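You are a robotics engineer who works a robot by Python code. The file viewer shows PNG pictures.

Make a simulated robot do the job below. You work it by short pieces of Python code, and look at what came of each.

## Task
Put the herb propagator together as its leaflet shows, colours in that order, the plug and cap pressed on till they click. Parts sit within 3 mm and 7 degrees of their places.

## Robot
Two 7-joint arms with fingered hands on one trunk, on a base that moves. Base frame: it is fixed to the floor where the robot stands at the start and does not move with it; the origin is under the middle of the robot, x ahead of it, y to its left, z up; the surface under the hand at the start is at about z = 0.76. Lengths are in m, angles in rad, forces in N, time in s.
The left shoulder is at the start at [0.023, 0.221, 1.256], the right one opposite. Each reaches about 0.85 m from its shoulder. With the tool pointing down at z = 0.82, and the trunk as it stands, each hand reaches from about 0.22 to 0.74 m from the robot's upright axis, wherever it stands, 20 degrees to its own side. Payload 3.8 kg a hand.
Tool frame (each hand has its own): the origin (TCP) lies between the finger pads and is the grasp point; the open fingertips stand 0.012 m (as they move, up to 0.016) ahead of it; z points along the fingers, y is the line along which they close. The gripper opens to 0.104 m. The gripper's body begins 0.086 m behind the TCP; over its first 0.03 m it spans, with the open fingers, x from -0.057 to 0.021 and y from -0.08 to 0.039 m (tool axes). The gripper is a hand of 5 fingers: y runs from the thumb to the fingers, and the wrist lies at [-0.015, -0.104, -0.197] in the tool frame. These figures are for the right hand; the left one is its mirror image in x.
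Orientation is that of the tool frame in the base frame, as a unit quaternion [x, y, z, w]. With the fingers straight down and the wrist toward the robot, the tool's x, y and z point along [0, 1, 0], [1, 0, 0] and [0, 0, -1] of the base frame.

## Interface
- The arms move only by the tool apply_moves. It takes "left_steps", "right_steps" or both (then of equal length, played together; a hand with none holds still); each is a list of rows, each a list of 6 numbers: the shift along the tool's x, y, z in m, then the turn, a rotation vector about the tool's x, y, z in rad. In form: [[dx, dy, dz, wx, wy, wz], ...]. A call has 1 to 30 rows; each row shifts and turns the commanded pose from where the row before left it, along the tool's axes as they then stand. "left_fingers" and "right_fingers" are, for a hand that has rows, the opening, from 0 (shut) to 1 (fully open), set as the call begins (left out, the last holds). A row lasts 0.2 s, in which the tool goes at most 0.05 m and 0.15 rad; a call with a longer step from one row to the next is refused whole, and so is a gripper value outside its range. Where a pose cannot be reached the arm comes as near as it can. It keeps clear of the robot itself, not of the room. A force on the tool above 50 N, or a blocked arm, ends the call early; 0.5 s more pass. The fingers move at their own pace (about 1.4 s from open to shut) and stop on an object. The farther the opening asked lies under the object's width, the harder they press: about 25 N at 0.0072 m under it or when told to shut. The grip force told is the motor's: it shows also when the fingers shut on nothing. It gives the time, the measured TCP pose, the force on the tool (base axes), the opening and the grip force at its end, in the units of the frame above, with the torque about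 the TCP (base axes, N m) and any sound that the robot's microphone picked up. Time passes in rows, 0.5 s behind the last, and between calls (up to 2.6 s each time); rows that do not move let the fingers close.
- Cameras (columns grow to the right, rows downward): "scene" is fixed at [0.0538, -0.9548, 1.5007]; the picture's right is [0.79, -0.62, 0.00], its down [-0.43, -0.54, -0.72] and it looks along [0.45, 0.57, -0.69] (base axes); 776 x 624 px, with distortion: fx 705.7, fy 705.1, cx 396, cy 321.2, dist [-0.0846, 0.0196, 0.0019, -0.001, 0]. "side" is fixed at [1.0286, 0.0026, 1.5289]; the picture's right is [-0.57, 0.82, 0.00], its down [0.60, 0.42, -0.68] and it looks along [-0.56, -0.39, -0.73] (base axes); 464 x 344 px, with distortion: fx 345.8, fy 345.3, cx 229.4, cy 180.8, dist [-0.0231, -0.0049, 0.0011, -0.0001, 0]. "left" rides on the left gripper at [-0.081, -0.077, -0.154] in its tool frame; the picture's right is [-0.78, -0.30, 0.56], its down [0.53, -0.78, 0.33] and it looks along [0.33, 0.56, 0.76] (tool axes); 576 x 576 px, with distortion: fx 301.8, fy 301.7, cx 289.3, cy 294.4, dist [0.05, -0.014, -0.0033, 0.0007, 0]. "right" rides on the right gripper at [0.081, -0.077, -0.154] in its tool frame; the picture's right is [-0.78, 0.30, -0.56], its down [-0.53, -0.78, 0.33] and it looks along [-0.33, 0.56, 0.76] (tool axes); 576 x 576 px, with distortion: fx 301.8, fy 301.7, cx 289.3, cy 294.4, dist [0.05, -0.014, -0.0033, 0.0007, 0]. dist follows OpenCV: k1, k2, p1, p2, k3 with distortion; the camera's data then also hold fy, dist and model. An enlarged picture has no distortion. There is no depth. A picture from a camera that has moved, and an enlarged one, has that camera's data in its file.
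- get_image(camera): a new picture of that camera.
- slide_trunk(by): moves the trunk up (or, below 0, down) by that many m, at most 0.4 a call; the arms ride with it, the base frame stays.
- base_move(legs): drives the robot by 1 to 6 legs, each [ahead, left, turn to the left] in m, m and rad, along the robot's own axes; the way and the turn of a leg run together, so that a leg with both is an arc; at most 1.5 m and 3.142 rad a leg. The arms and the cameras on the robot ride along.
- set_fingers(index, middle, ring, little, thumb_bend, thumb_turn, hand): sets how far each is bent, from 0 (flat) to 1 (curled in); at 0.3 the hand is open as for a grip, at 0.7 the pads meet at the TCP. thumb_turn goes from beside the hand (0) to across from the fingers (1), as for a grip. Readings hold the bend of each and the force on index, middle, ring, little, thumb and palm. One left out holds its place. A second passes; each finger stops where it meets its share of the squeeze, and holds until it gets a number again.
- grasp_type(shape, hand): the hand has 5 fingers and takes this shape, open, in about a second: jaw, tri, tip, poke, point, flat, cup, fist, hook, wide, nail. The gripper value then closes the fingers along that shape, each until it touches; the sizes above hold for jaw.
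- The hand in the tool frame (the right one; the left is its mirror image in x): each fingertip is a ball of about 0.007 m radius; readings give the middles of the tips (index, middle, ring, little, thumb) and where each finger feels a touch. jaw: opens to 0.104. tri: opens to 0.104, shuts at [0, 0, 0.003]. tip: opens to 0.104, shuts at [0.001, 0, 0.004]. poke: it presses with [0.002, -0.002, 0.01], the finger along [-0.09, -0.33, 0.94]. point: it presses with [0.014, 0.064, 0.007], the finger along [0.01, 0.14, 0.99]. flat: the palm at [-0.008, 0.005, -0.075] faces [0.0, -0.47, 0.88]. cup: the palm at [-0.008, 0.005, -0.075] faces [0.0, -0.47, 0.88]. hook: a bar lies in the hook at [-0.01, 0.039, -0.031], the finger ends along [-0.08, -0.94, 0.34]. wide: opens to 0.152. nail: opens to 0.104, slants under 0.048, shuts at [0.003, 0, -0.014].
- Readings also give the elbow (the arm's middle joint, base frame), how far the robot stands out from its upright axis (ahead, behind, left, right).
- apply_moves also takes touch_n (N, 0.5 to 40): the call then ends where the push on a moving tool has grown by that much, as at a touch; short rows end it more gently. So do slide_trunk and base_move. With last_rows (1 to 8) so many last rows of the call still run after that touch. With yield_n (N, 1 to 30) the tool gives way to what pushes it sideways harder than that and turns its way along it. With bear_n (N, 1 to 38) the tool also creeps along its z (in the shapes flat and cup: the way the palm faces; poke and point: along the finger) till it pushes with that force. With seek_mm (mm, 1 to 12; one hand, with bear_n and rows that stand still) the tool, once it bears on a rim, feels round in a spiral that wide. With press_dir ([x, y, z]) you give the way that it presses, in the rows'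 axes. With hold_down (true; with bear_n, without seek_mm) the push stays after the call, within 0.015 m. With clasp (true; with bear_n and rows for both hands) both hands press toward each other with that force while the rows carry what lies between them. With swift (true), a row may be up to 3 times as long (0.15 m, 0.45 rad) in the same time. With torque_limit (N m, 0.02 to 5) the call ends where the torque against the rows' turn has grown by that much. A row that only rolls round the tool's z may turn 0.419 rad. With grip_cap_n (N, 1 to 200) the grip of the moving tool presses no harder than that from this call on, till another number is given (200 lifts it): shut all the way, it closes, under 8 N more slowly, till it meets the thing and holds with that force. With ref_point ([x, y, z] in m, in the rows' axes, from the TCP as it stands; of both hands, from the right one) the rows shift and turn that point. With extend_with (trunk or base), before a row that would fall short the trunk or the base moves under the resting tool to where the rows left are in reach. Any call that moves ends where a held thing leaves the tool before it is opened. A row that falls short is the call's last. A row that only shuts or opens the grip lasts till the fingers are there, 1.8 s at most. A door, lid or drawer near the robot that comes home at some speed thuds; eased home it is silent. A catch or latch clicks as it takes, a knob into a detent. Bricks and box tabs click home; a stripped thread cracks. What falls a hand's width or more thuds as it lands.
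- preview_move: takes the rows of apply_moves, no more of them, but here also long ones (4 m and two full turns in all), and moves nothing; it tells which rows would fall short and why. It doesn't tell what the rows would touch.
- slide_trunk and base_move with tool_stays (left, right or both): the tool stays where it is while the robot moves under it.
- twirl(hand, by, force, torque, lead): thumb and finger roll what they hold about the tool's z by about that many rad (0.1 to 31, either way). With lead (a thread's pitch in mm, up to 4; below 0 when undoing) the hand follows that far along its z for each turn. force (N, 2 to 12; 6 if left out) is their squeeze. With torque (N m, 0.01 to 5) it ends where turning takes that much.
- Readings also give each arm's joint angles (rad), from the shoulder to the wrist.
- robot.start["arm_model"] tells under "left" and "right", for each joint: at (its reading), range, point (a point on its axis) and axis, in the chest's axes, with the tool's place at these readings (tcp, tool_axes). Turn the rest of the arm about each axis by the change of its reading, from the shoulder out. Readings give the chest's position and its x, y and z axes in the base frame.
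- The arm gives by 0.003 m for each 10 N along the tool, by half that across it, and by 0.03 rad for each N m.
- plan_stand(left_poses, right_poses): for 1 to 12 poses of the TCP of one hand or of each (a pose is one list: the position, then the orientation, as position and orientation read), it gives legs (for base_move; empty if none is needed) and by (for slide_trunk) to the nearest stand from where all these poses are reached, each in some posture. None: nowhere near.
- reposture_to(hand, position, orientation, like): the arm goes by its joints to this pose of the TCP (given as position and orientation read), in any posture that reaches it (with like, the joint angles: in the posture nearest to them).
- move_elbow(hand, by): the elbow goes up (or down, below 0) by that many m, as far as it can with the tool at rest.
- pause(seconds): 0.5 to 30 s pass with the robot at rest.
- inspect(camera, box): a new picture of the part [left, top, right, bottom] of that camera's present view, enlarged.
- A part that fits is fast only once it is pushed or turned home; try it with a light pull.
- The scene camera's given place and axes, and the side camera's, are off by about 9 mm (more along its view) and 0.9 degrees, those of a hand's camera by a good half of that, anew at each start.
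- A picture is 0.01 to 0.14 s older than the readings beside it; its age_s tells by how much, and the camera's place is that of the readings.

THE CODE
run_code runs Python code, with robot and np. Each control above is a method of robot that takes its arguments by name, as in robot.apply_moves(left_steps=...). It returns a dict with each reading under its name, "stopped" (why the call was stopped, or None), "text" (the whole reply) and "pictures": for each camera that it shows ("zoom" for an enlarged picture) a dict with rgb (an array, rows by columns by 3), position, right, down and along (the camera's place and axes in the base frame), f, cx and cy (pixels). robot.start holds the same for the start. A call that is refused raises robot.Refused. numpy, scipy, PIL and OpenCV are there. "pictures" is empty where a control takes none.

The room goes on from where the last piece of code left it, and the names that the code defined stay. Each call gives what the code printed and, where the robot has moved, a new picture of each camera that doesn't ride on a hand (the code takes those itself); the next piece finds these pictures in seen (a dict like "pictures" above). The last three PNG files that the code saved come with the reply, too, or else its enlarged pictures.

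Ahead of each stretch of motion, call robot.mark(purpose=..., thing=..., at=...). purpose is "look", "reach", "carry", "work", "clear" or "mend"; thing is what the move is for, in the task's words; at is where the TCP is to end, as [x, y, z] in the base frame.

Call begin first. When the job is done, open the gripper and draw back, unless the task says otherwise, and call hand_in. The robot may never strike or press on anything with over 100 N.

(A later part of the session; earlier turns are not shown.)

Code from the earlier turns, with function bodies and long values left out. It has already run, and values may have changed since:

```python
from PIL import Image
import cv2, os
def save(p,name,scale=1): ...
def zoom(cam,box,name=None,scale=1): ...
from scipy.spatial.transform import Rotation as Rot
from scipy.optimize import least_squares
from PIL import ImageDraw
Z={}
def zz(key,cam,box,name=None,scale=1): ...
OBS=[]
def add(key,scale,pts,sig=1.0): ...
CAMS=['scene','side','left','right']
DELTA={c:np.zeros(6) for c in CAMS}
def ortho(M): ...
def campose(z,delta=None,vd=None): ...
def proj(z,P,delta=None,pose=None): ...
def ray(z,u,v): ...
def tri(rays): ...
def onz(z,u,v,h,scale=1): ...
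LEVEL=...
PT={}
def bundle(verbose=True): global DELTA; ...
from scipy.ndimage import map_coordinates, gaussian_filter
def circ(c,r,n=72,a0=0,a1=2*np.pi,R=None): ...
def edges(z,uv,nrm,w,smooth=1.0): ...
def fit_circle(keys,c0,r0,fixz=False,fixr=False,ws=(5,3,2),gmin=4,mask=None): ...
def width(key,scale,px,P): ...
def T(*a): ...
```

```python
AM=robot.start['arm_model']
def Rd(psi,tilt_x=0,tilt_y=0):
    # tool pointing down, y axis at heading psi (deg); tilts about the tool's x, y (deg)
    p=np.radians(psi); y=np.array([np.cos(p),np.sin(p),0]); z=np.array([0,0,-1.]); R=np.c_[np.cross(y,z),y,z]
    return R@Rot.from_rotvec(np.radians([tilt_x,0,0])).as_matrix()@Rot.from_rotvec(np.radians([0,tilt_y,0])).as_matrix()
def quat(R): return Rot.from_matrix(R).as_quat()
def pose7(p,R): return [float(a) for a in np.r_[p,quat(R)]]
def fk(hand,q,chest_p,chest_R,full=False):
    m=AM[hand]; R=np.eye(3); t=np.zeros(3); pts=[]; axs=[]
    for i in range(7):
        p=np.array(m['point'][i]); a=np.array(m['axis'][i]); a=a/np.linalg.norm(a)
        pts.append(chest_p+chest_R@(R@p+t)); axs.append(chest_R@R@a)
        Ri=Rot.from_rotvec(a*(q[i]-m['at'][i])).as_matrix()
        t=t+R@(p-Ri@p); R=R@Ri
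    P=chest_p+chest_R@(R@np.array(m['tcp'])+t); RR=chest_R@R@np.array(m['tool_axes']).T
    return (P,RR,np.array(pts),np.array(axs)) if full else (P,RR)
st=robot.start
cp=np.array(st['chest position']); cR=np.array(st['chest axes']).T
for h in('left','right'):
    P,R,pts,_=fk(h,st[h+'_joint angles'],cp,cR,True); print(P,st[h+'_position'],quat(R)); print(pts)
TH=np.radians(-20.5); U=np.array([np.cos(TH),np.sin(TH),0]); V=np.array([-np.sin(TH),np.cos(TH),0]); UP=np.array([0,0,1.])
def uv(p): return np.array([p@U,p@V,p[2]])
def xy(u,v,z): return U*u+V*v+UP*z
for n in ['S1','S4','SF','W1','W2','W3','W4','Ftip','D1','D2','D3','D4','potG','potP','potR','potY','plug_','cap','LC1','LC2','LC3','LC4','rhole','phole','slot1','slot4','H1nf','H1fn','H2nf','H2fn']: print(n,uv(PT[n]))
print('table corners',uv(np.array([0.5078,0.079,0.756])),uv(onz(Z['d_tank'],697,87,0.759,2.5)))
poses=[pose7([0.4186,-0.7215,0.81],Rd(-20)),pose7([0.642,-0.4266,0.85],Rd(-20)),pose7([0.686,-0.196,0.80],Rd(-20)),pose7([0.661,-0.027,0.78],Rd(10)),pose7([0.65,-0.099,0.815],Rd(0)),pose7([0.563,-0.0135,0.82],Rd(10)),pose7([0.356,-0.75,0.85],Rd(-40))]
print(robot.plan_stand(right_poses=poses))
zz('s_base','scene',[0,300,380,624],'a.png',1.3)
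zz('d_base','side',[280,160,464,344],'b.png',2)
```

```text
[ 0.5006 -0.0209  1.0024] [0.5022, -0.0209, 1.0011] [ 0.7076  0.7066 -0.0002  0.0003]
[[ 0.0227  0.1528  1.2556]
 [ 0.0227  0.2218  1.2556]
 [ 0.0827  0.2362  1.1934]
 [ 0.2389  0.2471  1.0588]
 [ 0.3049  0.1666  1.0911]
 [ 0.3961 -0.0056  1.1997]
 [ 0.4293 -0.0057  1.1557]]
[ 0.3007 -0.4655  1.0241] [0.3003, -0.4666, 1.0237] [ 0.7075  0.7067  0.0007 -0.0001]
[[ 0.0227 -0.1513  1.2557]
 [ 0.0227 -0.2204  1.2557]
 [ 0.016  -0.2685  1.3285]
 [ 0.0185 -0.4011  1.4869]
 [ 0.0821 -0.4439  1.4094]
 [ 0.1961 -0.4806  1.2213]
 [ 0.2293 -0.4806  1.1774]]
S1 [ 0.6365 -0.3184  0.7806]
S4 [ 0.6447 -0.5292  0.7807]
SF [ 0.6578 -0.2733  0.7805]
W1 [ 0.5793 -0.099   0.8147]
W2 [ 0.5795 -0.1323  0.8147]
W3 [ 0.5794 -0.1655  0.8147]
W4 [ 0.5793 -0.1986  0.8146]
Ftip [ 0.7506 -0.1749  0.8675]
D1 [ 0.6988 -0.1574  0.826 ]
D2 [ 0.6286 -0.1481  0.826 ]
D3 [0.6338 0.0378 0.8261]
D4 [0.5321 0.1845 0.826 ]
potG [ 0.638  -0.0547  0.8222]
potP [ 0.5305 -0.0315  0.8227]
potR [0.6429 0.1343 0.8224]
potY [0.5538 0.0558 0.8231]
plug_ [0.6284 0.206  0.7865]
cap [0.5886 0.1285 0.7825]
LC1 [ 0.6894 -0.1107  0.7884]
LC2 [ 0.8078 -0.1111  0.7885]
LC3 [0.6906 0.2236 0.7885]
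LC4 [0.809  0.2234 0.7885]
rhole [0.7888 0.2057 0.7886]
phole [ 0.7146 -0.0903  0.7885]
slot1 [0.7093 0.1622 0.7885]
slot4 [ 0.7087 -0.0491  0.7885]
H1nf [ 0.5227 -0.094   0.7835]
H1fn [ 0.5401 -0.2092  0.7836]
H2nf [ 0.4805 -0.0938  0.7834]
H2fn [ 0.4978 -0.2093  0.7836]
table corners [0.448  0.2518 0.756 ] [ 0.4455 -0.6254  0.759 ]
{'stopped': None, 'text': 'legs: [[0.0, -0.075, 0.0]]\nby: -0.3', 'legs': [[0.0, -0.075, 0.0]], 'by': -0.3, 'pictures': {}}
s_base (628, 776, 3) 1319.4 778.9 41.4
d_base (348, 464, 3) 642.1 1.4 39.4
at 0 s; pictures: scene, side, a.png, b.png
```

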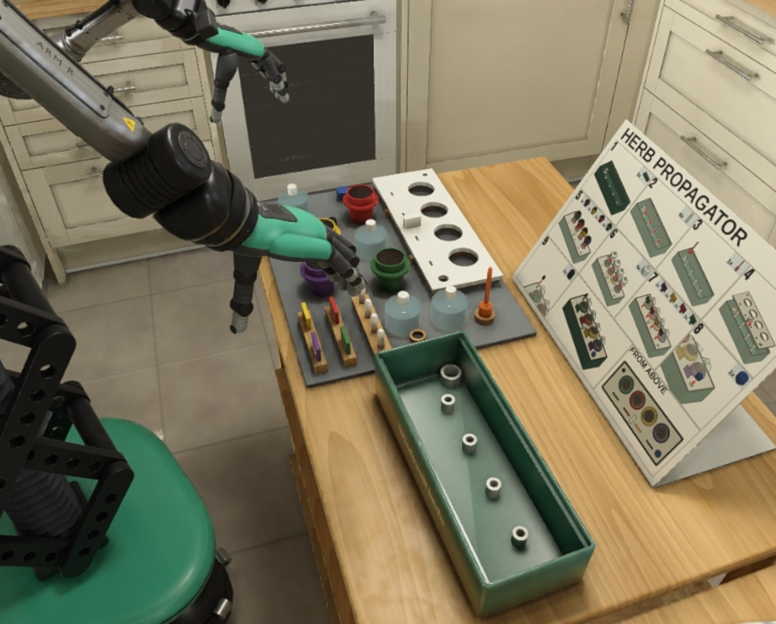

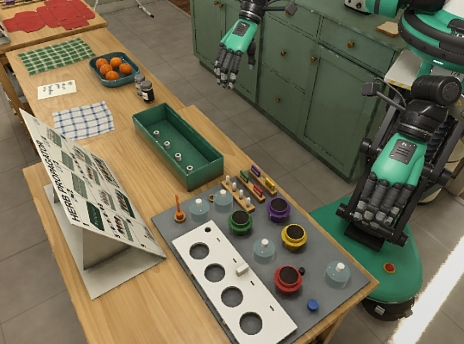

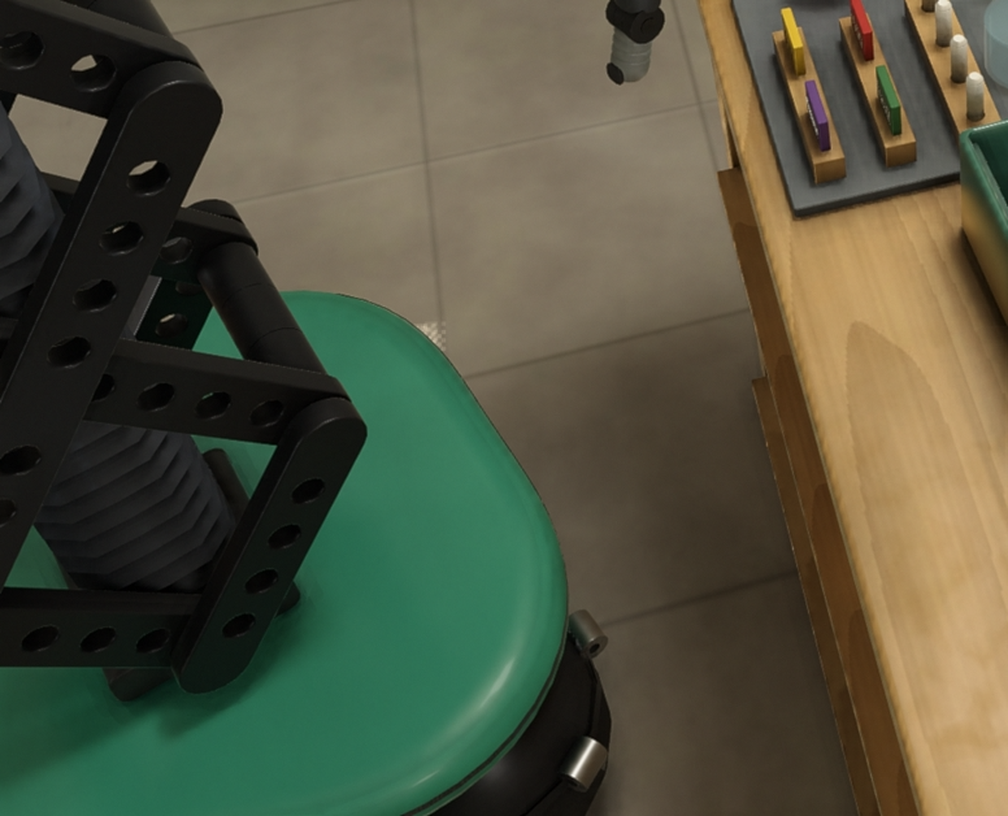

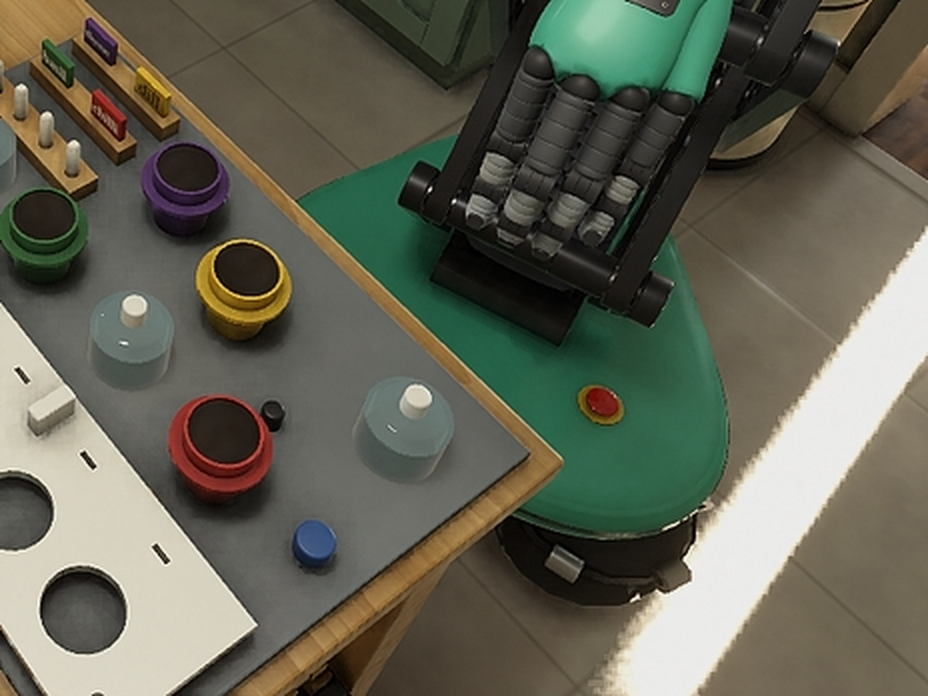

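```python
print('knee R',T(('s_base',1.3,335,430),('d_base',2,412,182)))
for px in [(470,380),(545,505),(568,590),(540,700),(430,810),(400,320),(320,292)]:
    print([onz(Z['s_base'],*px,h,1.3).round(3) for h in (0.2,0.3)])
print('roller',[onz(Z['s_base'],590,635,h,1.3).round(3) for h in (0.05,0.1,0.15)])
print('table under',[uv(onz(Z['s_base'],755,380,h,1.3)).round(3) for h in (0.0,0.1,0.2,0.4)],[uv(onz(Z['s_base'],720,172,h,1.3)).round(3) for h in (0.4,0.5,0.6,0.7)])
def ik(hand,P,R,q0,cp,cR,qpref=None,w=0.02):
    rg=np.array(AM[hand]['range']); qpref=np.array(q0 if qpref is None else qpref)
    def res(q):
        p,r=fk(hand,q,cp,cR); return np.r_[(p-P)*10,Rot.from_matrix(r@R.T).as_rotvec()*2,(q-qpref)*w]
    s=least_squares(res,np.clip(q0,rg[:,0]+.02,rg[:,1]-.02),bounds=(rg[:,0]+.01,rg[:,1]-.01))
    p,r,pts,_=fk(hand,s.x,cp,cR,True)
    return s.x,np.linalg.norm(p-P),pts[3]
def chest_at(u0,v0,hd,dz):
    Rz=Rot.from_rotvec([0,0,hd]).as_matrix(); return xy(u0,v0,dz)+Rz@cp,Rz@cR
c1,R1=chest_at(0.14,-0.02,TH,-0.10)
tests=dict(W4=(xy(.579,-.199,.808),0),S1=(xy(.636,-.318,.805),0),S4=(xy(.645,-.529,.805),-10),F=(xy(.75,-.175,.85),0),lid=(xy(.712,.056,.80),0),lid90=(xy(.712,.056,.80),90),lidp90=(xy(.59,-.425,.85),90),plug=(xy(.628,.206,.78),30),potR=(xy(.643,.134,.815),25),D4=(xy(.532,.185,.82),30),lab=(xy(.49,-.18,.8),0),lab90=(xy(.49,-.18,.8),90),labp90=(xy(.59,-.53,.85),90),ph=(xy(.595,-.57,.85),-20))
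for q0 in ([0.8,1.0,-0.8,1.2,0.5,-0.9,0.8],[0.8,1.0,-0.8,1.2,-1.5,0.9,2.0],[0.8,1.0,-0.8,1.2,1.5,0.9,-0.5]):
    print(q0)
    for k,(P,ps) in tests.items():
        q,e,el=ik('right',P,Rd(ps-20.5),np.array(q0),c1,R1); print(' ',k,q.round(2),round(e*1000,1),uv(el).round(2))
```

```text
knee R [ 0.1077 -0.1223  0.4845]
[array([0.242, 0.086, 0.2  ]), array([0.228, 0.006, 0.3  ])]
[array([ 0.236, -0.075,  0.2  ]), array([ 0.222, -0.143,  0.3  ])]
[array([ 0.214, -0.16 ,  0.2  ]), array([ 0.201, -0.221,  0.3  ])]
[array([ 0.152, -0.232,  0.2  ]), array([ 0.144, -0.287,  0.3  ])]
[array([ 0.047, -0.259,  0.2  ]), array([ 0.047, -0.312,  0.3  ])]
[array([0.22, 0.19, 0.2 ]), array([0.207, 0.102, 0.3  ])]
[array([0.174, 0.269, 0.2  ]), array([0.165, 0.175, 0.3  ])]
roller [array([ 0.227, -0.12 ,  0.05 ]), array([ 0.221, -0.149,  0.1  ]), array([ 0.215, -0.178,  0.15 ])]
table under [array([0.456, 0.234, 0.   ]), array([0.451, 0.16 , 0.1  ]), array([0.446, 0.086, 0.2  ]), array([ 0.436, -0.062,  0.4  ])] [array([0.451, 0.163, 0.4  ]), array([0.445, 0.069, 0.5  ]), array([ 0.439, -0.026,  0.6  ]), array([ 0.433, -0.12 ,  0.7  ])]
[0.8, 1.0, -0.8, 1.2, 0.5, -0.9, 0.8]
  W4 [ 0.59  1.   -0.94  2.15  0.45 -1.25  1.06] 0.0 [ 0.27 -0.47  1.01]
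  S1 [ 0.63  1.17 -0.88  1.9   0.73 -0.95  0.8 ] 0.0 [ 0.25 -0.5   1.05]
  S4 [ 0.59  1.35 -0.82  1.49  1.16 -0.68  0.39] 0.0 [ 0.22 -0.52  1.09]
  F [ 0.97  0.58 -0.95  1.48  0.59 -1.23  0.74] 0.0 [ 0.38 -0.38  1.01]
  lid [ 0.97  0.01 -1.12  1.17  0.27 -1.29  1.03] 0.0 [ 0.4  -0.22  0.99]
  lid90 [ 1.13 -0.16 -0.67  0.48  1.12 -1.26 -1.25] 0.2 [ 0.43 -0.17  1.04]
  lidp90 [ 0.62  0.96 -0.33  1.24  1.64 -1.72 -1.57] 0.0 [ 0.28 -0.47  1.02]
  plug [ 0.94 -0.23 -1.23  1.03  0.36 -1.08  0.7 ] 0.0 [ 0.39 -0.15  0.99]
  potR [ 0.96  0.   -1.19  1.34  0.41 -1.22  0.76] 0.0 [ 0.4  -0.21  0.99]
  D4 [ 0.87 -0.05 -1.31  1.57  0.3  -1.38  0.89] 0.0 [ 0.38 -0.2   0.96]
  lab [ 0.44  1.09 -1.    2.42  0.26 -1.33  1.25] 0.0 [ 0.24 -0.49  1.02]
  lab90 [ 0.47  1.08 -0.75  2.03  1.56 -1.12 -0.95] 0.0 [ 0.25 -0.49  1.02]
  labp90 [ 0.91  0.91 -0.37  0.71  1.45 -1.88 -1.94] 0.1 [ 0.32 -0.46  1.05]
  ph [ 0.68  1.62 -0.98  1.66  1.19 -0.66  0.64] 0.0 [ 0.18 -0.53  1.16]
[0.8, 1.0, -0.8, 1.2, -1.5, 0.9, 2.0]
  W4 [ 1.91  1.03 -2.56  1.83 -0.87  0.04  2.99] 39.0 [ 0.33 -0.48  1.18]
  S1 [ 1.96  1.09 -2.56  1.61 -0.97  0.22  2.99] 26.7 [ 0.31 -0.49  1.18]
  S4 [ 1.97  1.26 -2.56  1.32 -1.05  0.35  2.99] 12.4 [ 0.27 -0.51  1.17]
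  F [ 1.91  0.48 -2.56  1.24 -0.5   0.28  2.99] 25.4 [ 0.42 -0.36  1.21]
  lid [ 0.79 -0.11 -0.81  1.17 -0.01 -1.32  0.82] 0.0 [ 0.37 -0.19  0.96]
  lid90 [ 1.21 -0.1  -1.05  0.47 -1.63  1.17  1.92] 0.1 [ 0.43 -0.19  1.06]
  lidp90 [ 0.83  1.13 -0.77  1.24 -1.23  1.55  1.53] 0.0 [ 0.28 -0.5   1.07]
  plug [ 1.73 -0.34 -2.56  1.   -0.29  0.14  2.99] 13.5 [ 0.43 -0.13  1.16]
  potR [ 1.92 -0.15 -2.56  1.3  -0.24  0.05  2.99] 10.6 [ 0.44 -0.18  1.22]
  D4 [ 0.31 -0.26 -0.6   1.59 -2.85  1.27  2.99] 25.8 [ 0.26 -0.15  0.89]
  lab [ 0.66  1.14 -1.23  2.42  0.29 -1.3   1.35] 0.0 [ 0.26 -0.49  1.04]
  lab90 [ 0.64  1.14 -0.96  2.02 -1.51  1.03  2.19] 0.0 [ 0.26 -0.5   1.05]
  labp90 [ 1.03  1.02 -0.79  0.71 -1.37  1.77  1.2 ] 0.1 [ 0.32 -0.48  1.08]
  ph [-0.57  2.33 -0.39  1.66 -0.43 -0.01  2.99] 0.1 [ 0.3  -0.46  1.3 ]
[0.8, 1.0, -0.8, 1.2, 1.5, 0.9, -0.5]
  W4 [ 1.79  1.09 -2.56  2.21  2.85  0.81 -0.95] 25.8 [ 0.31 -0.49  1.16]
  S1 [ 1.87  1.2  -2.56  1.87  2.85  0.36 -0.97] 25.6 [ 0.29 -0.51  1.16]
  S4 [ 0.74  1.38 -1.    1.49  1.19 -0.65  0.41] 0.0 [ 0.23 -0.52  1.1 ]
  F [ 1.1   0.64 -1.16  1.48  0.7  -1.16  0.84] 0.0 [ 0.39 -0.39  1.04]
  lid [ 0.64 -0.29 -0.52  1.17  2.85  1.29 -2.53] 0.0 [ 0.34 -0.14  0.94]
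  lid90 [ 1.24 -0.09 -1.16  0.48  1.62 -1.14 -1.22] 0.2 [ 0.44 -0.19  1.06]
  lidp90 [ 1.4   1.22 -1.6   1.24 -0.9   1.37  1.43] 0.0 [ 0.29 -0.5   1.13]
  plug [ 1.05 -0.2  -1.39  1.03  0.5  -1.04  0.8 ] 0.0 [ 0.4  -0.15  1.01]
  potR [ 1.07  0.04 -1.33  1.34  0.52 -1.18  0.86] 0.0 [ 0.42 -0.22  1.01]
  D4 [ 0.93 -0.03 -1.36  1.57  0.35 -1.36  0.95] 0.0 [ 0.39 -0.2   0.98]
  lab [-0.34 -0.04 -0.23  2.41  2.85  1.39 -2.99] 5.5 [ 0.08 -0.22  0.87]
  lab90 [ 1.1   1.21 -1.48  2.02 -1.37  0.87  2.16] 0.1 [ 0.28 -0.5   1.09]
  labp90 [ 1.64  1.05 -2.15  0.71 -0.54  1.54  1.03] 0.1 [ 0.33 -0.48  1.14]
  ph [ 0.64  1.62 -0.94  1.66  1.2  -0.65  0.64] 0.0 [ 0.18 -0.53  1.16]
at 0 s; pictures: none, as the robot has not moved
```

```python
LAST=dict(robot.start)
def upd(r):
    global LAST
    LAST=dict(r); return r
def cur(h='right'):
    return np.array(LAST[h+'_position'],float),Rot.from_quat(LAST[h+'_orientation']).as_matrix()
def path_poses(p0,R0,wps,blend=0.03,vmax=0.04,wmax=0.12,nmin=1,ease=True,n=None):
    P=[np.array(p0)]+[np.array(w[0],float) for w in wps]; Rs=[R0]
    for w in wps: Rs.append(Rs[-1] if w[1] is None else w[1])
    # dense path with rounded corners; parameter k counts way points
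    dp=[P[0]];dk=[0.]
    for i in range(1,len(P)):
        if i<len(P)-1:
            a=P[i]-P[i-1];b=P[i+1]-P[i];la=np.linalg.norm(a)+1e-9;lb=np.linalg.norm(b)+1e-9
            fa=min(blend/la,.5);fb=min(blend/lb,.5)
            A=P[i]-a*fa;B=P[i]+b*fb; k0=dk[-1];p_=dp[-1]
            for t in np.linspace(0,1,40)[1:]: dp.append(p_+(A-p_)*t);dk.append(k0+(i-fa-k0)*t)
            for t in np.linspace(0,1,20)[1:]: dp.append((1-t)**2*A+2*t*(1-t)*P[i]+t*t*B);dk.append((1-t)**2*(i-fa)+2*t*(1-t)*i+t*t*(i+fb))
        else:
            k0=dk[-1];p_=dp[-1]
            for t in np.linspace(0,1,40)[1:]: dp.append(p_+(P[i]-p_)*t);dk.append(k0+(i-k0)*t)
    dp=np.array(dp);dk=np.array(dk)
    from scipy.spatial.transform import Slerp
    sl=Slerp(np.arange(len(Rs)),Rot.from_matrix(np.array(Rs))); rr=sl(np.clip(dk,0,len(Rs)-1))
    c=np.maximum(np.linalg.norm(np.diff(dp,axis=0),axis=1)/vmax,(rr[:-1].inv()*rr[1:]).magnitude()/wmax)+1e-9
    S=np.r_[0,np.cumsum(c)]; L=S[-1]
    N=n or max(nmin,int(np.ceil(L+(2 if ease and L>0.5 else 0))))
    w=np.ones(N)
    if ease and N>=3:
        w=np.minimum(1,np.minimum(np.arange(N)+.85,N-np.arange(N)-.3)/2.3)
    s=np.cumsum(w)/w.sum()*L
    out=[]
    for x in s: out.append((np.array([np.interp(x,S,dp[:,j]) for j in range(3)]),sl(min(np.interp(x,S,dk),len(Rs)-1)).as_matrix()))
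    return out
def to_rows(p0,R0,poses):
    rows=[];p,R=p0,R0
    for q,Q in poses:
        rows.append([float(a) for a in np.r_[R.T@(q-p),Rot.from_matrix(R.T@Q).as_rotvec()]]);p,R=q,Q
    return rows
def rows_for(wps,h='right',**k):
    p0,R0=cur(h); return to_rows(p0,R0,path_poses(p0,R0,wps,**k))
def show(r=None,h='right'):
    r=r or LAST; p=np.array(r[h+'_position']); R=Rot.from_quat(r[h+'_orientation']).as_matrix()
    print('t',r.get('t'),'stop:',r.get('stopped'),'| p',p,'uv',uv(p),'F',r[h+'_contact_force'],'M',r[h+'_moment'],'open',r[h+'_opening'],'grip',r[h+'_grip_force'],'ff',r[h+'_finger forces'])
    known=set(robot.start.keys()); ex={k:v for k,v in r.items() if k not in known}
    if ex: print('   extra',ex)
def go(wps,h='right',fingers=None,still=0,path={},**k):
    rows=rows_for(wps,h,**path) if wps else []
    rows+= [[0.]*6]*still
    a={h+'_steps':rows}
    if fingers is not None: a[h+'_fingers']=float(fingers)
    r=upd(robot.apply_moves(**a,**k)); show(r,h); return r
def prev(wps,h='right',**k):
    rows=rows_for(wps,h,**k); r=robot.preview_move(**{h+'_steps':rows}); print(len(rows),r['text']); return r
print(repr(LAST['right_orientation']),repr(LAST['right_position']))
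park=[(np.array([0.47,0.25,1.03]),Rd(-22)),(np.array([0.37,0.46,1.03]),Rd(-45))]
prev(park,'left',blend=.1)
print(ik('left',*park[-1],np.array(st['left_joint angles']),cp,cR))
```

```text
[0.707, 0.708, 0.0, 0.001] [0.3003, -0.4666, 1.0237]
15 every row is in reach
left fingertips at the last pose, as now bent (base frame): [[0.406, 0.415, 1.027], [0.418, 0.426, 1.026], [0.431, 0.437, 1.03], [0.44, 0.45, 1.049], [0.327, 0.502, 1.028]]
(array([ 0.2186,  0.5903,  0.6861,  1.8088,  1.1263, -1.9971, -0.9244]), np.float64(3.9655683306856754e-05), array([0.0854, 0.3999, 1.0309]))
at 0 s; pictures: scene, side
```

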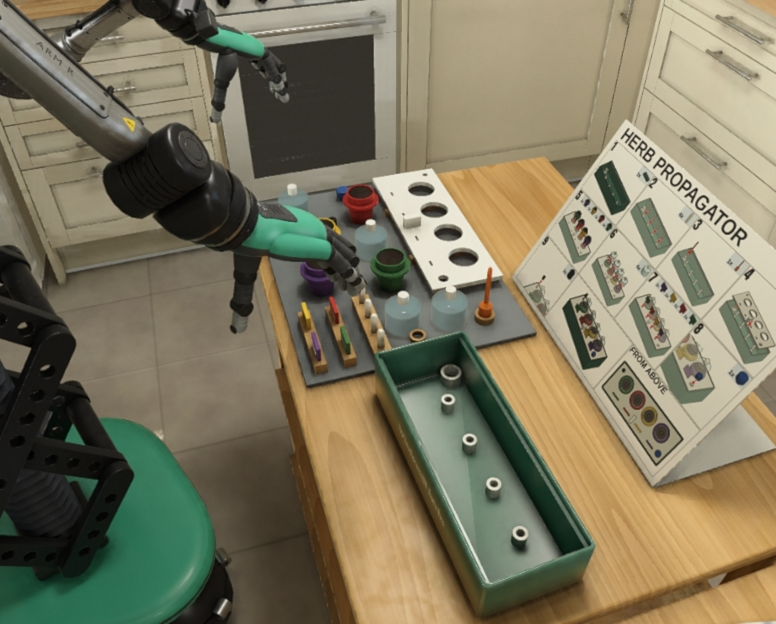

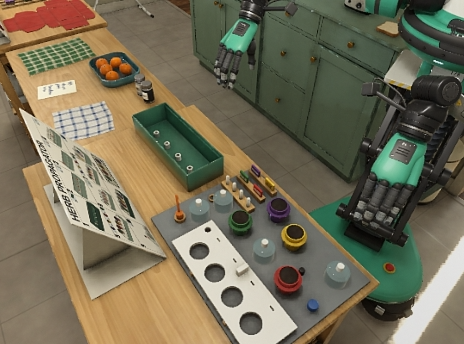

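```python
robot.mark(purpose='clear',thing='left hand, off the herb propagator parts',at=[0.38,0.46,1.04])
go([(np.array([0.47,0.25,1.03]),Rd(-15)),(np.array([0.38,0.46,1.04]),Rd(-30))],'left',path=dict(blend=.1))
print(LAST['left_joint angles'])
robot.mark(purpose='reach',thing='wicks',at=[float(a) for a in PT['W4']+[0,0,0.06]])
r=upd(robot.base_move(legs=[[0.1466,-0.037,float(TH)]])); print(r['text'])
r=upd(robot.slide_trunk(by=-0.08)); print(r['text'])
```

```text
t 3.5 stop: None | p [0.3789 0.4613 1.042 ] uv [0.1934 0.5648 1.042 ] F [-0.2, -0.7, 0.7] M [-0.01, 0.0, 0.01] open 0.104 grip 0.1 ff [0.1, 0.0, 0.0, 0.0, 0.0, 0.0]
   extra {"left joints allow a turn about the tool's z of": [1.571, -2.094]}
[-0.276, 0.977, 0.714, 1.899, 1.452, -1.473, -0.55]
t: 5.8
left_position: [0.6538, 0.2346, 1.0416]
left_orientation: [0.942, 0.335, -0.002, 0.0]
left_contact_force: [0.8, 0.9, -0.3]
left_moment: [0.0, 0.02, 0.01]
left_opening: 0.104
left_grip_force: 0.0
left_shape: jaw
left_bend: [0.3, 0.3, 0.3, 0.3, 0.3, 0.97]
left_finger forces: [0.0, 0.0, 0.0, 0.0, 0.1, 0.0]
left_fingertips: [[-0.0062, 0.058, 0.0034], [0.0106, 0.059, 0.0035], [0.0281, 0.0596, -0.0002], [0.0429, 0.0567, -0.0198], [0.0003, -0.0587, 0.0022]]
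left_joint angles: [-0.276, 0.977, 0.712, 1.899, 1.45, -1.473, -0.546]
left_elbow: [0.3034, 0.3809, 1.1076]
right_position: [0.2534, -0.6051, 1.024]
right_orientation: [0.823, 0.569, 0.001, 0.0]
right_contact_force: [-0.2, 1.1, -0.4]
right_moment: [-0.02, 0.0, -0.01]
right_opening: 0.1039
right_grip_force: 0.0
right_shape: jaw
right_bend: [0.3, 0.3, 0.3, 0.3, 0.3, 0.97]
right_finger forces: [0.0, 0.0, 0.0, 0.0, 0.0, 0.0]
right_fingertips: [[0.0062, 0.0573, 0.003], [-0.0106, 0.0595, 0.0039], [-0.0276, 0.0588, -0.0002], [-0.0429, 0.0572, -0.0195], [-0.0004, -0.0588, 0.002]]
right_joint angles: [0.136, 2.555, -0.965, 2.278, 1.058, 0.19, 1.023]
right_elbow: [0.0098, -0.4462, 1.4852]
trunk travel left (down, up): [-0.329, 0.128]
robot x, y, heading: [0.1376, -0.0597, -0.361]
stands out: [0.459, 0.365, 0.576, 0.532]
chest position: [0.1208, -0.0566, 1.258]
chest axes: [[0.9346, -0.353, -0.0443], [0.3533, 0.9355, -0.0001], [0.0415, -0.0156, 0.999]]
t: 7.3
left_position: [0.6534, 0.2337, 0.9632]
left_orientation: [0.942, 0.335, -0.001, 0.002]
left_contact_force: [1.2, 0.7, 0.3]
left_moment: [-0.03, -0.02, -0.03]
left_opening: 0.104
left_grip_force: 0.0
left_shape: jaw
left_bend: [0.3, 0.3, 0.3, 0.3, 0.3, 0.97]
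left_finger forces: [0.0, 0.2, 0.0, 0.0, 0.0, 0.1]
left_fingertips: [[-0.0062, 0.058, 0.0034], [0.0106, 0.059, 0.0035], [0.0281, 0.0596, -0.0002], [0.0429, 0.0567, -0.0198], [0.0003, -0.0587, 0.0022]]
left_joint angles: [-0.129, 0.843, 0.768, 1.957, 1.372, -1.623, -0.571]
left_elbow: [0.313, 0.3541, 0.9923]
right_position: [0.2532, -0.6041, 0.9453]
right_orientation: [0.822, 0.569, 0.0, 0.001]
right_contact_force: [-0.2, -0.1, 0.0]
right_moment: [0.0, -0.02, 0.03]
right_opening: 0.1039
right_grip_force: 0.1
right_shape: jaw
right_bend: [0.3, 0.3, 0.3, 0.3, 0.3, 0.97]
right_finger forces: [0.0, 0.0, 0.1, 0.0, 0.0, 0.0]
right_fingertips: [[0.0062, 0.0573, 0.003], [-0.0106, 0.0595, 0.0039], [-0.0276, 0.0588, -0.0002], [-0.0429, 0.0572, -0.0195], [-0.0004, -0.0588, 0.002]]
right_joint angles: [0.323, 2.566, -1.052, 2.321, 0.808, 0.173, 1.201]
right_elbow: [0.0059, -0.4429, 1.4023]
trunk travel left (down, up): [-0.249, 0.208]
robot x, y, heading: [0.1376, -0.0596, -0.361]
stands out: [0.459, 0.365, 0.577, 0.528]
chest position: [0.1395, -0.0639, 1.1768]
chest axes: [[0.9294, -0.3509, -0.1143], [0.3532, 0.9355, -0.0003], [0.107, -0.0401, 0.9935]]
at 7 s; pictures: scene, side
```

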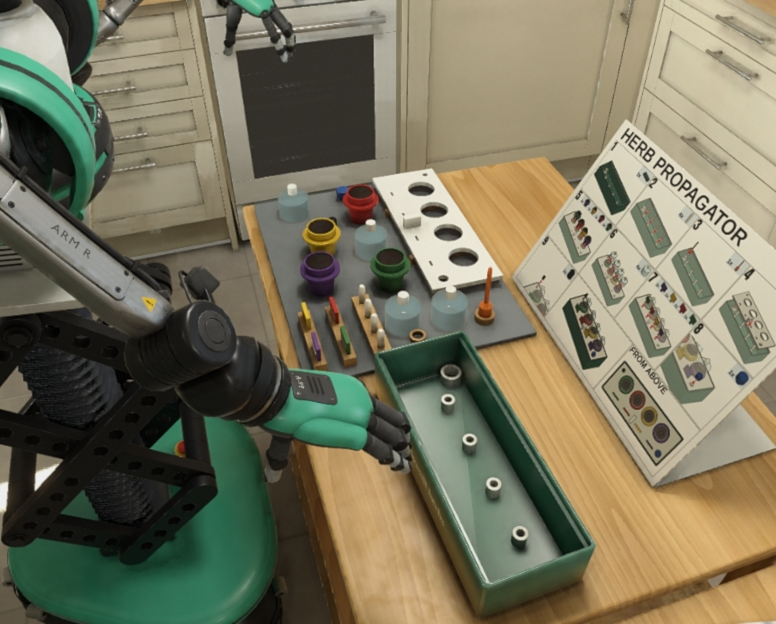

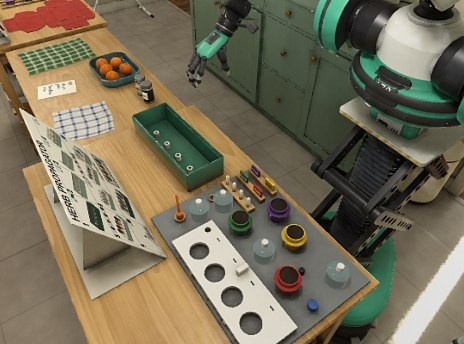

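```python
r=upd(robot.grasp_type(shape='tip',hand='right')); 
for k in ['right_opening','right_bend','right_fingertips']: print(k,r[k])
def snap(cam,name=None,scale=1):
    p=robot.get_image(camera=cam)['pictures'][cam]; p['cam']=cam
    if name: save(p,name,scale)
    return p
pr=snap('right','a.png',1.5); pl=snap('left','b.png',1.5)
z=zoom('side',[175,0,275,95],'c.png',2)
```

```text
right_opening 0.0979
right_bend [0.31, 0.92, 0.94, 0.92, 0.3, 0.97]
right_fingertips [[0.0002, 0.0584, 0.0017], [-0.0095, -0.0043, -0.0456], [-0.0245, -0.0078, -0.053], [-0.0369, -0.0088, -0.0555], [-0.0004, -0.0588, 0.002]]
at 10 s; pictures: scene, side, a.png, b.png, c.png
```

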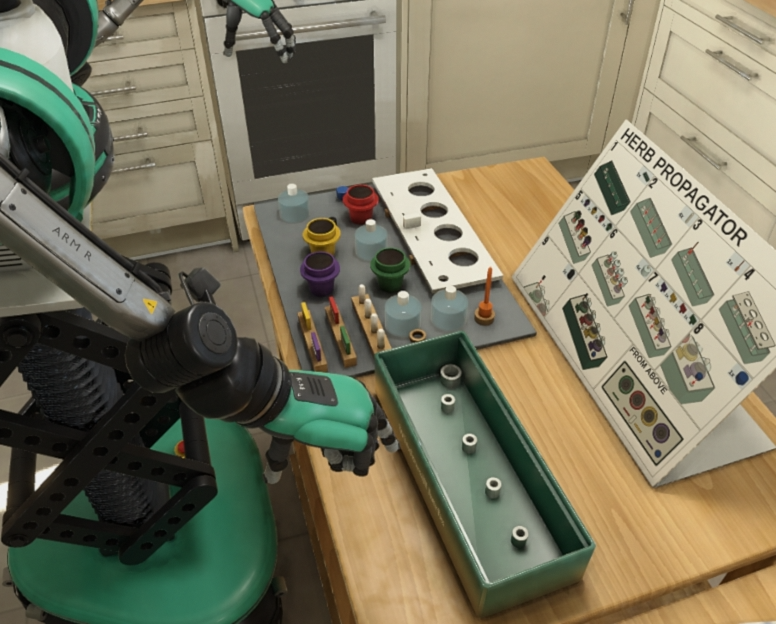

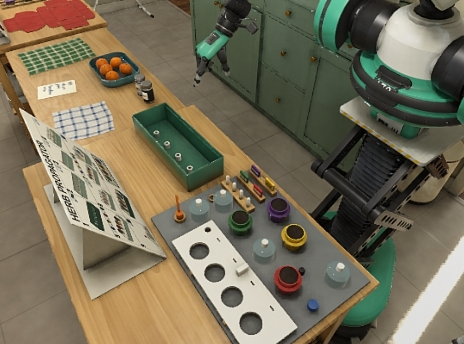

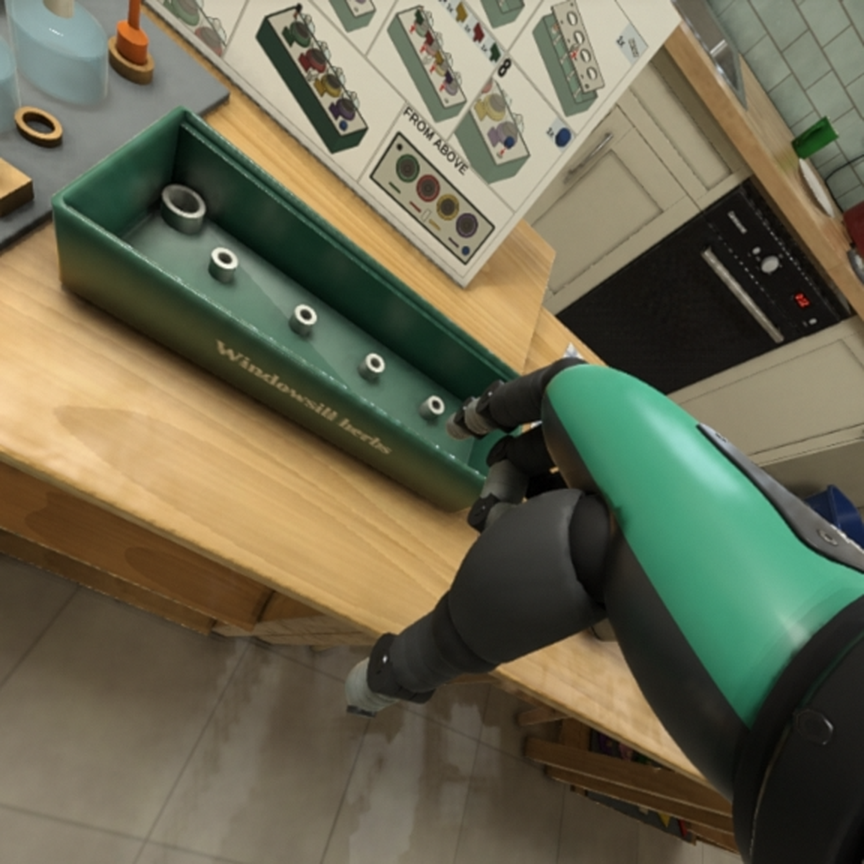

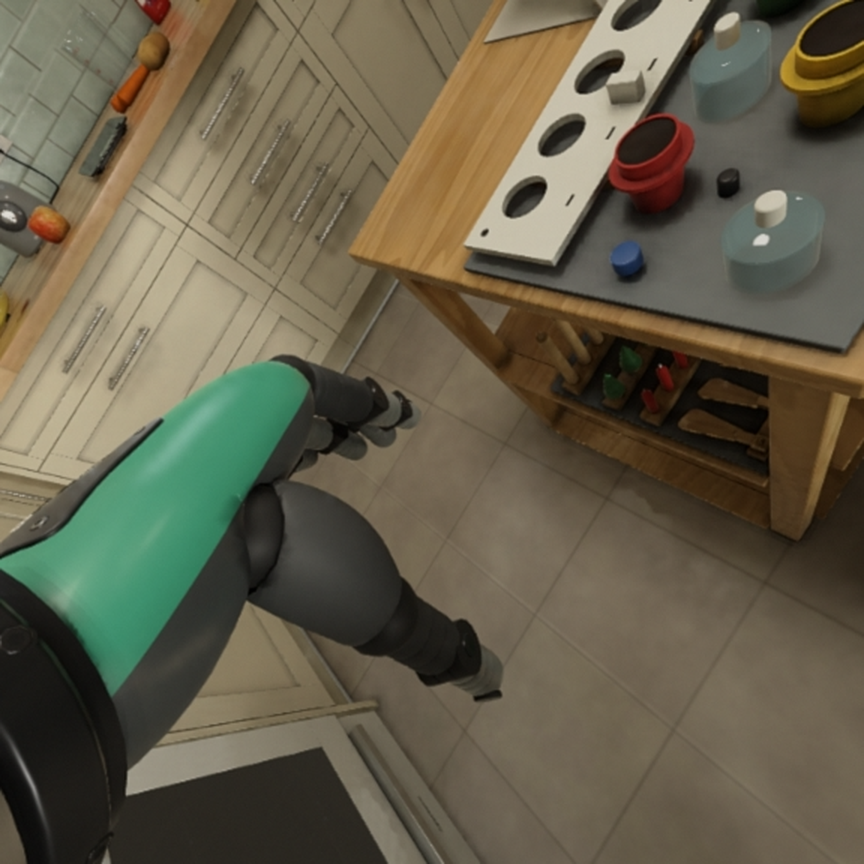

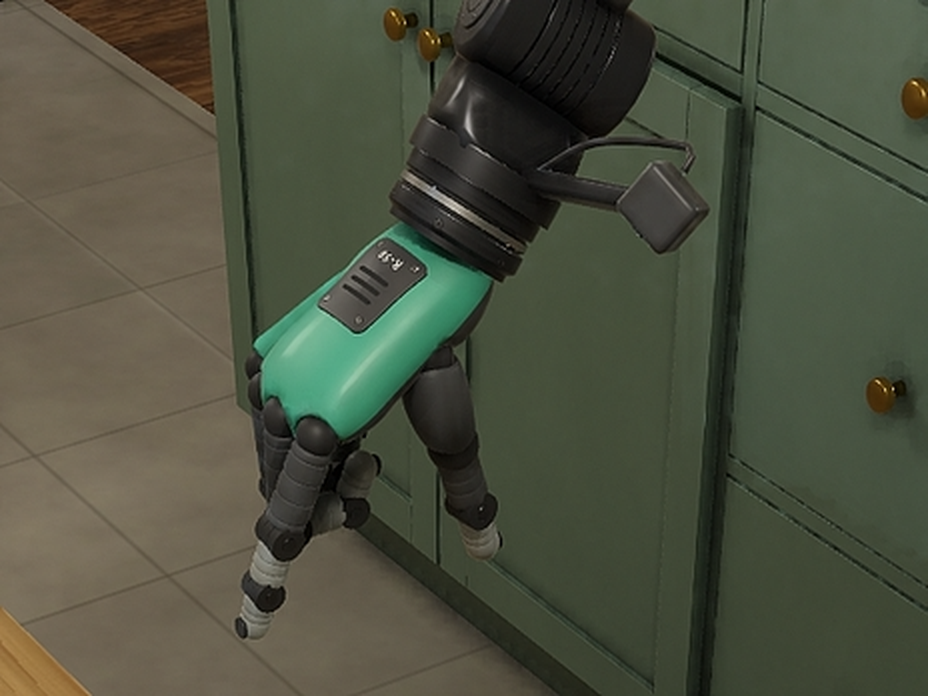

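```python
SHOT=[0]
def zoom_at(cam,P,half,key=None,name=None,scale=1,base=None):
    b=base or snap(cam); u,v=proj(b,np.array(P)); H,W=b['rgb'].shape[:2]
    hx=half; hy=half*H/W
    u=np.clip(u,hx,W-hx); v=np.clip(v,hy,H-hy)
    z=zoom(cam,[round(u-hx),round(v-hy),round(u+hx),round(v+hy)],name,scale); z['cam']=cam
    if cam in('left','right'): z['shot']=SHOT[0]
    if key: Z[key]=z
    return z
def find_curve(z,curves,search=25,gmin=3):
    # curves: list of Nx3 closed loops; returns the 2D shift that lays them on the picture's edges
    uvs=[];ns=[]
    for c in curves:
        u=proj(z,c); tg=np.roll(u,-1,0)-np.roll(u,1,0); n=np.c_[tg[:,1],-tg[:,0]]; n/=np.linalg.norm(n,axis=1)[:,None]; uvs.append(u);ns.append(n)
    u=np.vstack(uvs);n=np.vstack(ns); H,W=z['rgb'].shape[:2]
    g=gaussian_filter(z['rgb'].astype(float),(1.2,1.2,0)); gy,gx=np.gradient(g,axis=(0,1))
    s=np.arange(-search,search+1); dx,dy=np.meshgrid(s,s)
    X=np.clip(np.round(u[:,0][:,None]+dx.ravel()).astype(int),0,W-1);Y=np.clip(np.round(u[:,1][:,None]+dy.ravel()).astype(int),0,H-1)
    sc=np.minimum(np.linalg.norm(gx[Y,X]*n[:,0,None,None]+gy[Y,X]*n[:,1,None,None],axis=2),15).mean(0)
    i=sc.argmax(); d=np.array([dx.ravel()[i],dy.ravel()[i]],float)
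    for w in (3,2):
        e,gg,ok=edges(z,u+d,n,w); ok&=gg>gmin
        if ok.sum()<10: return d,0,9
        f=least_squares(lambda p:((u+p-e)*n).sum(1)[ok],d,loss='cauchy',f_scale=.5); d=f.x
    return d,float(np.mean(np.abs(((u+d-e)*n).sum(1)[ok])<.8)*ok.mean()),sc[i]
LM=dict(S1=[.00904],S2=[.00904],S3=[.00904],S4=[.00904],SF=[.0141,.0104],phole=[.0083],rhole=[.0048],hole1=[.02467],hole2=[.02467])
print(fit_circle(['s_float','r_float'],PT['ring'],.0115),fit_circle(['s_float','r_float'],PT['ring'],.008))
def landmarks(cam,names,half=48,search=25,qmin=.6):
    b=snap(cam); H,W=b['rgb'].shape[:2]; out=[]
    for n in names:
        c,R=campose(b)
        if ((PT[n]-c)@R)[2]<.05: continue
        u,v=proj(b,PT[n])
        if not(12<u<W-12 and 12<v<H-12): continue
        key=f'{cam}{SHOT[0]}_{n}'; z=zoom_at(cam,PT[n],half,base=b)
        d,q,sc=find_curve(z,[circ(PT[n],r) for r in LM[n]],search)
        print(key,d.round(1),round(q,2),round(sc,1))
        if q>qmin:
            Z[key]=z; p=proj(z,PT[n])+d; OBS.append((key,n,p[0],p[1],0.7)); out.append(key)
    return out
```

```text
(array([ 0.5344, -0.3972,  0.7747]), np.float64(0.012042479849491503), np.float64(0.008976785739934651), 144) (array([ 0.5344, -0.3972,  0.7747]), np.float64(0.008391568269375394), np.float64(0.012834178619424461), 144)
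at 10 s; pictures: none, as the robot has not moved
```

```python
LM['ring']=[.01204,.0084]
new=[]
for o in OBS:
    k,n=o[:2]
    if n in LM:
        d,q,sc=find_curve(Z[k],[circ(PT[n],r) for r in LM[n]],5)
        p=proj(Z[k],PT[n])+d
        if q>.6: o=(k,n,p[0],p[1],.35)
        else: print('kept',k,n,q)
    new.append(o)
OBS[:]=new
SHOT[0]=1
landmarks('right',['S1','S2','S3','S4','SF','ring'])
landmarks('left',['hole1','hole2','rhole'])
vd=bundle(False); print(vd)
for n in ['S1','S4','W4','W1','LC1','LC4']: print(n,PT[n])
```

```text
kept d_wick S2 0.5416666666666666
kept d_far rhole 0.4583333333333333
right1_S1 [1. 3.] 1.0 15.0
right1_S2 [0.5 2.7] 1.0 15.0
right1_S3 [0.5 2.9] 1.0 15.0
right1_S4 [-0.3  2.5] 1.0 15.0
right1_SF [1.5 2.3] 0.99 14.0
right1_ring [4.5 2.6] 0.99 15.0
left1_hole1 [ -1.7 -12. ] 1.0 15.0
left1_hole2 [ -0.3 -15. ] 0.94 15.0
left1_rhole [-1.3 -9.1] 1.0 15.0
rms 0.44926946912473065
scene [-0.0033  0.0003 -0.0018  0.0009  0.0044  0.0002]
side [-0.0008  0.0007  0.008   0.0002  0.0007 -0.0085]
left [ 0.0007  0.0012 -0.0029 -0.0022  0.002   0.0056]
right [ 0.0014  0.0001 -0.0001 -0.0006  0.0043 -0.0062]
{('left', 0): array([-0.    , -0.0001, -0.0001,  0.0005, -0.0001, -0.0001]), ('left', 1): array([ 0.0001,  0.0001,  0.0001, -0.0006,  0.0002,  0.0003]), ('right', 0): array([-0.    ,  0.0001,  0.0001, -0.0004, -0.0001,  0.0001]), ('right', 1): array([ 0.    , -0.0001, -0.0001,  0.0004,  0.0002, -0.0003])}
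S1 [ 0.4828 -0.5212  0.7818]
S4 [ 0.4166 -0.7211  0.7818]
W4 [ 0.4713 -0.3892  0.8158]
W1 [ 0.5062 -0.2961  0.8159]
LC1 [ 0.6049 -0.3456  0.7896]
LC4 [ 0.8337 -0.0753  0.7897]
at 15 s; pictures: 049_zoom.png, 050_zoom.png, 051_zoom.png
```

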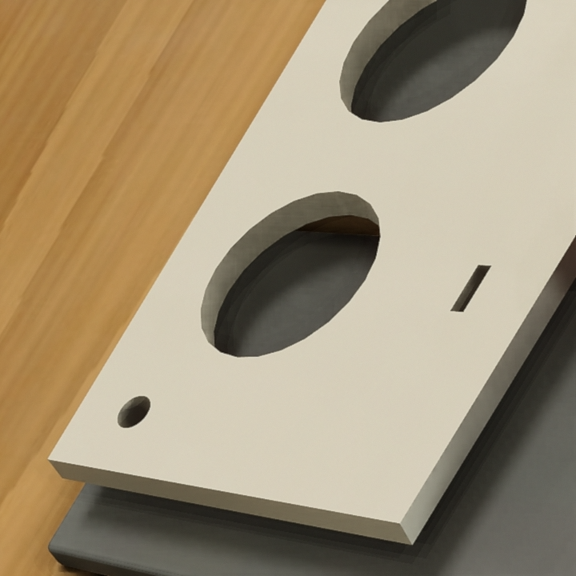

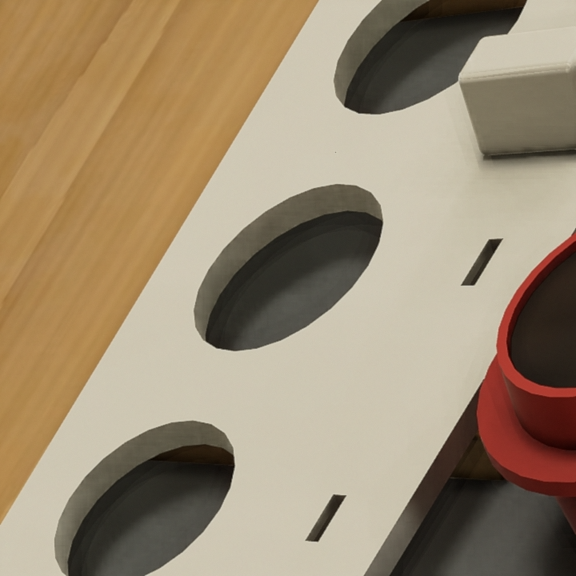

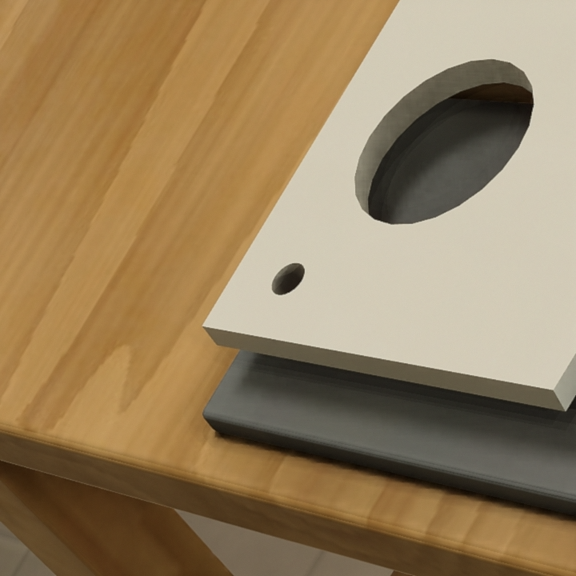

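```python
def tips(h='right'):
    p,R=cur(h); return p+np.array(LAST[h+'_fingertips'])@R.T
def sph(z,c,r,n=48):
    cc,R=campose(z); d=c-cc; d/=np.linalg.norm(d); a=np.cross(d,[0,0,1.]); a/=np.linalg.norm(a); b=np.cross(d,a)
    return circ(c,r,n,R=np.c_[a,b,d])
def draw(z,curves=(),pts=(),scale=1,col=(255,0,255)):
    im=Image.fromarray(z['rgb'].astype(np.uint8)); im=im.resize((int(im.width*scale),int(im.height*scale)),Image.LANCZOS); d=ImageDraw.Draw(im)
    for c in curves:
        for u,v in (proj(z,np.array(c))+.5)*scale: d.ellipse([u-.8,v-.8,u+.8,v+.8],fill=col)
    for p in pts:
        u,v=(proj(z,np.array(p))+.5)*scale; d.line([u-5,v,u+5,v],fill=(0,255,255)); d.line([u,v-5,u,v+5],fill=(0,255,255))
    return im
def sheet(ims,name,cols=None):
    cols=cols or len(ims); w=max(i.width for i in ims); h=max(i.height for i in ims); rows=(len(ims)+cols-1)//cols
    S=Image.new('RGB',(w*cols,h*rows))
    for k,i in enumerate(ims): S.paste(i,(w*(k%cols),h*(k//cols)))
    S.save(name)
tp=tips(); ims=[]
for i in (0,4):
    for cam,half,sc in (('right',48,.8),('scene',50,.6),('side',30,1)):
        z=zoom_at(cam,tp[i],half); ims.append(draw(z,[sph(z,tp[i],.007)],[tp[i]],sc))
sheet(ims,'a.png',3)
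```

```text
at 19 s; pictures: a.png
```

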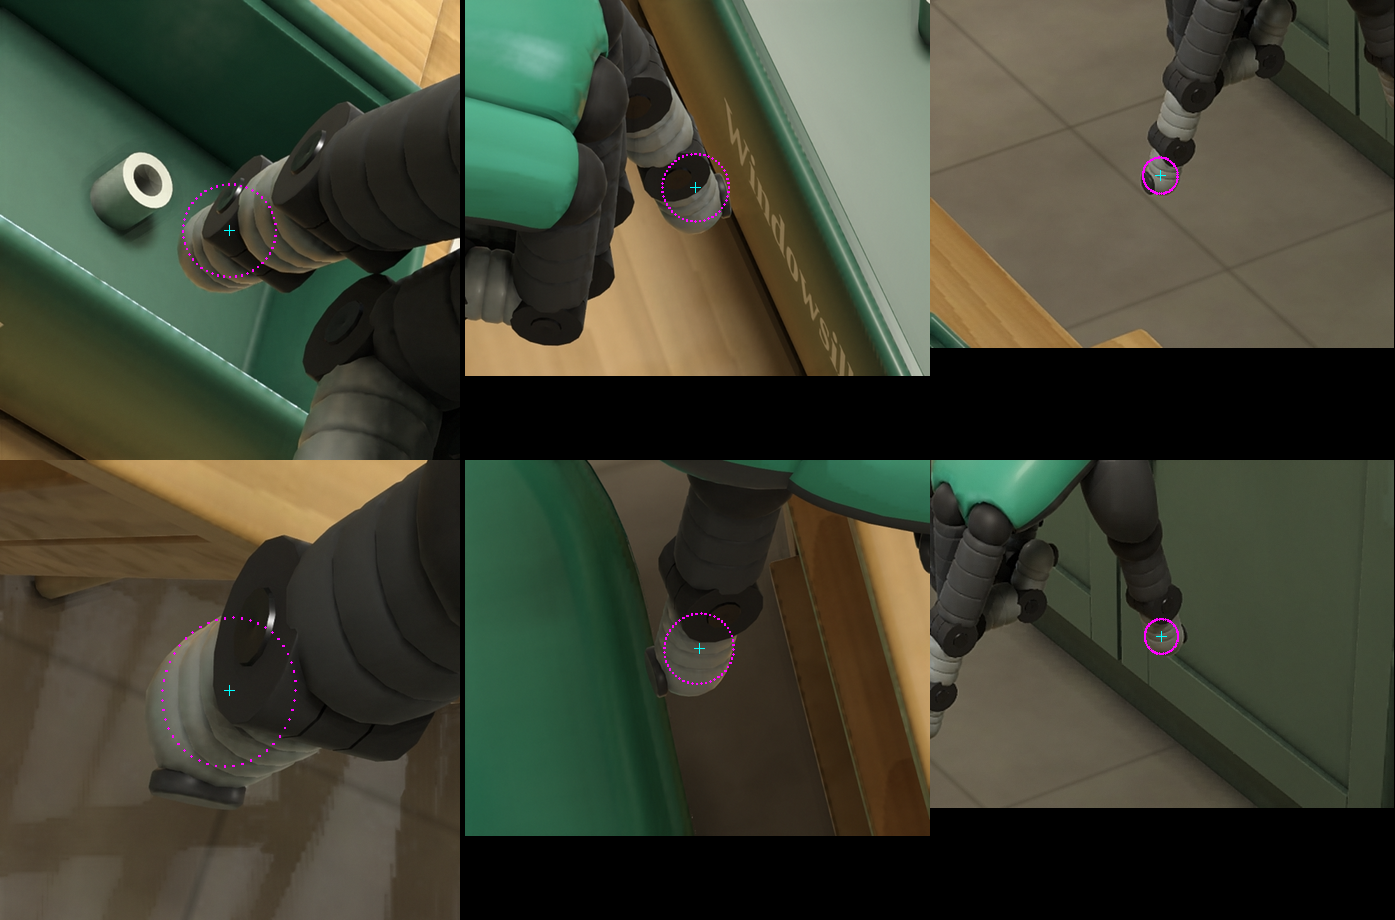

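```python
TZ={}
ims=[]
for i in (0,4):
    for cam,half in (('right',48),('scene',64),('side',38)):
        z=zoom_at(cam,tp[i],half); TZ[i,cam]=z
def crop(z,P,rad,out=450,curves=(),pts=(),grid=False):
    u,v=proj(z,np.array(P)); c,R=campose(z); h=rad*z['f']/((P-c)@R)[2]
    s=out/(2*h); M=np.array([[s,0,(h-u)*s-.5],[0,s,(h-v)*s-.5]])
    rgb=cv2.warpAffine(z['rgb'].astype(np.uint8),M,(out,out),flags=cv2.INTER_CUBIC)
    zc={k:v_ for k,v_ in z.items() if k not in('_g','rgb')}; zc.update(rgb=rgb,f=z['f']*s,cx=z['cx']*s+M[0,2],cy=z['cy']*s+M[1,2])
    return zc
def bright(z,g=.6):
    z=dict(z); z['rgb']=(255*(z['rgb']/255.)**g).astype(np.uint8); return z
CZ={k:crop(z,tp[k[0]],.016) for k,z in TZ.items()}
sheet([draw(bright(z),[],[tp[k[0]]]) for k,z in CZ.items()],'a.png',3)
```

```text
at 23 s; pictures: a.png
```

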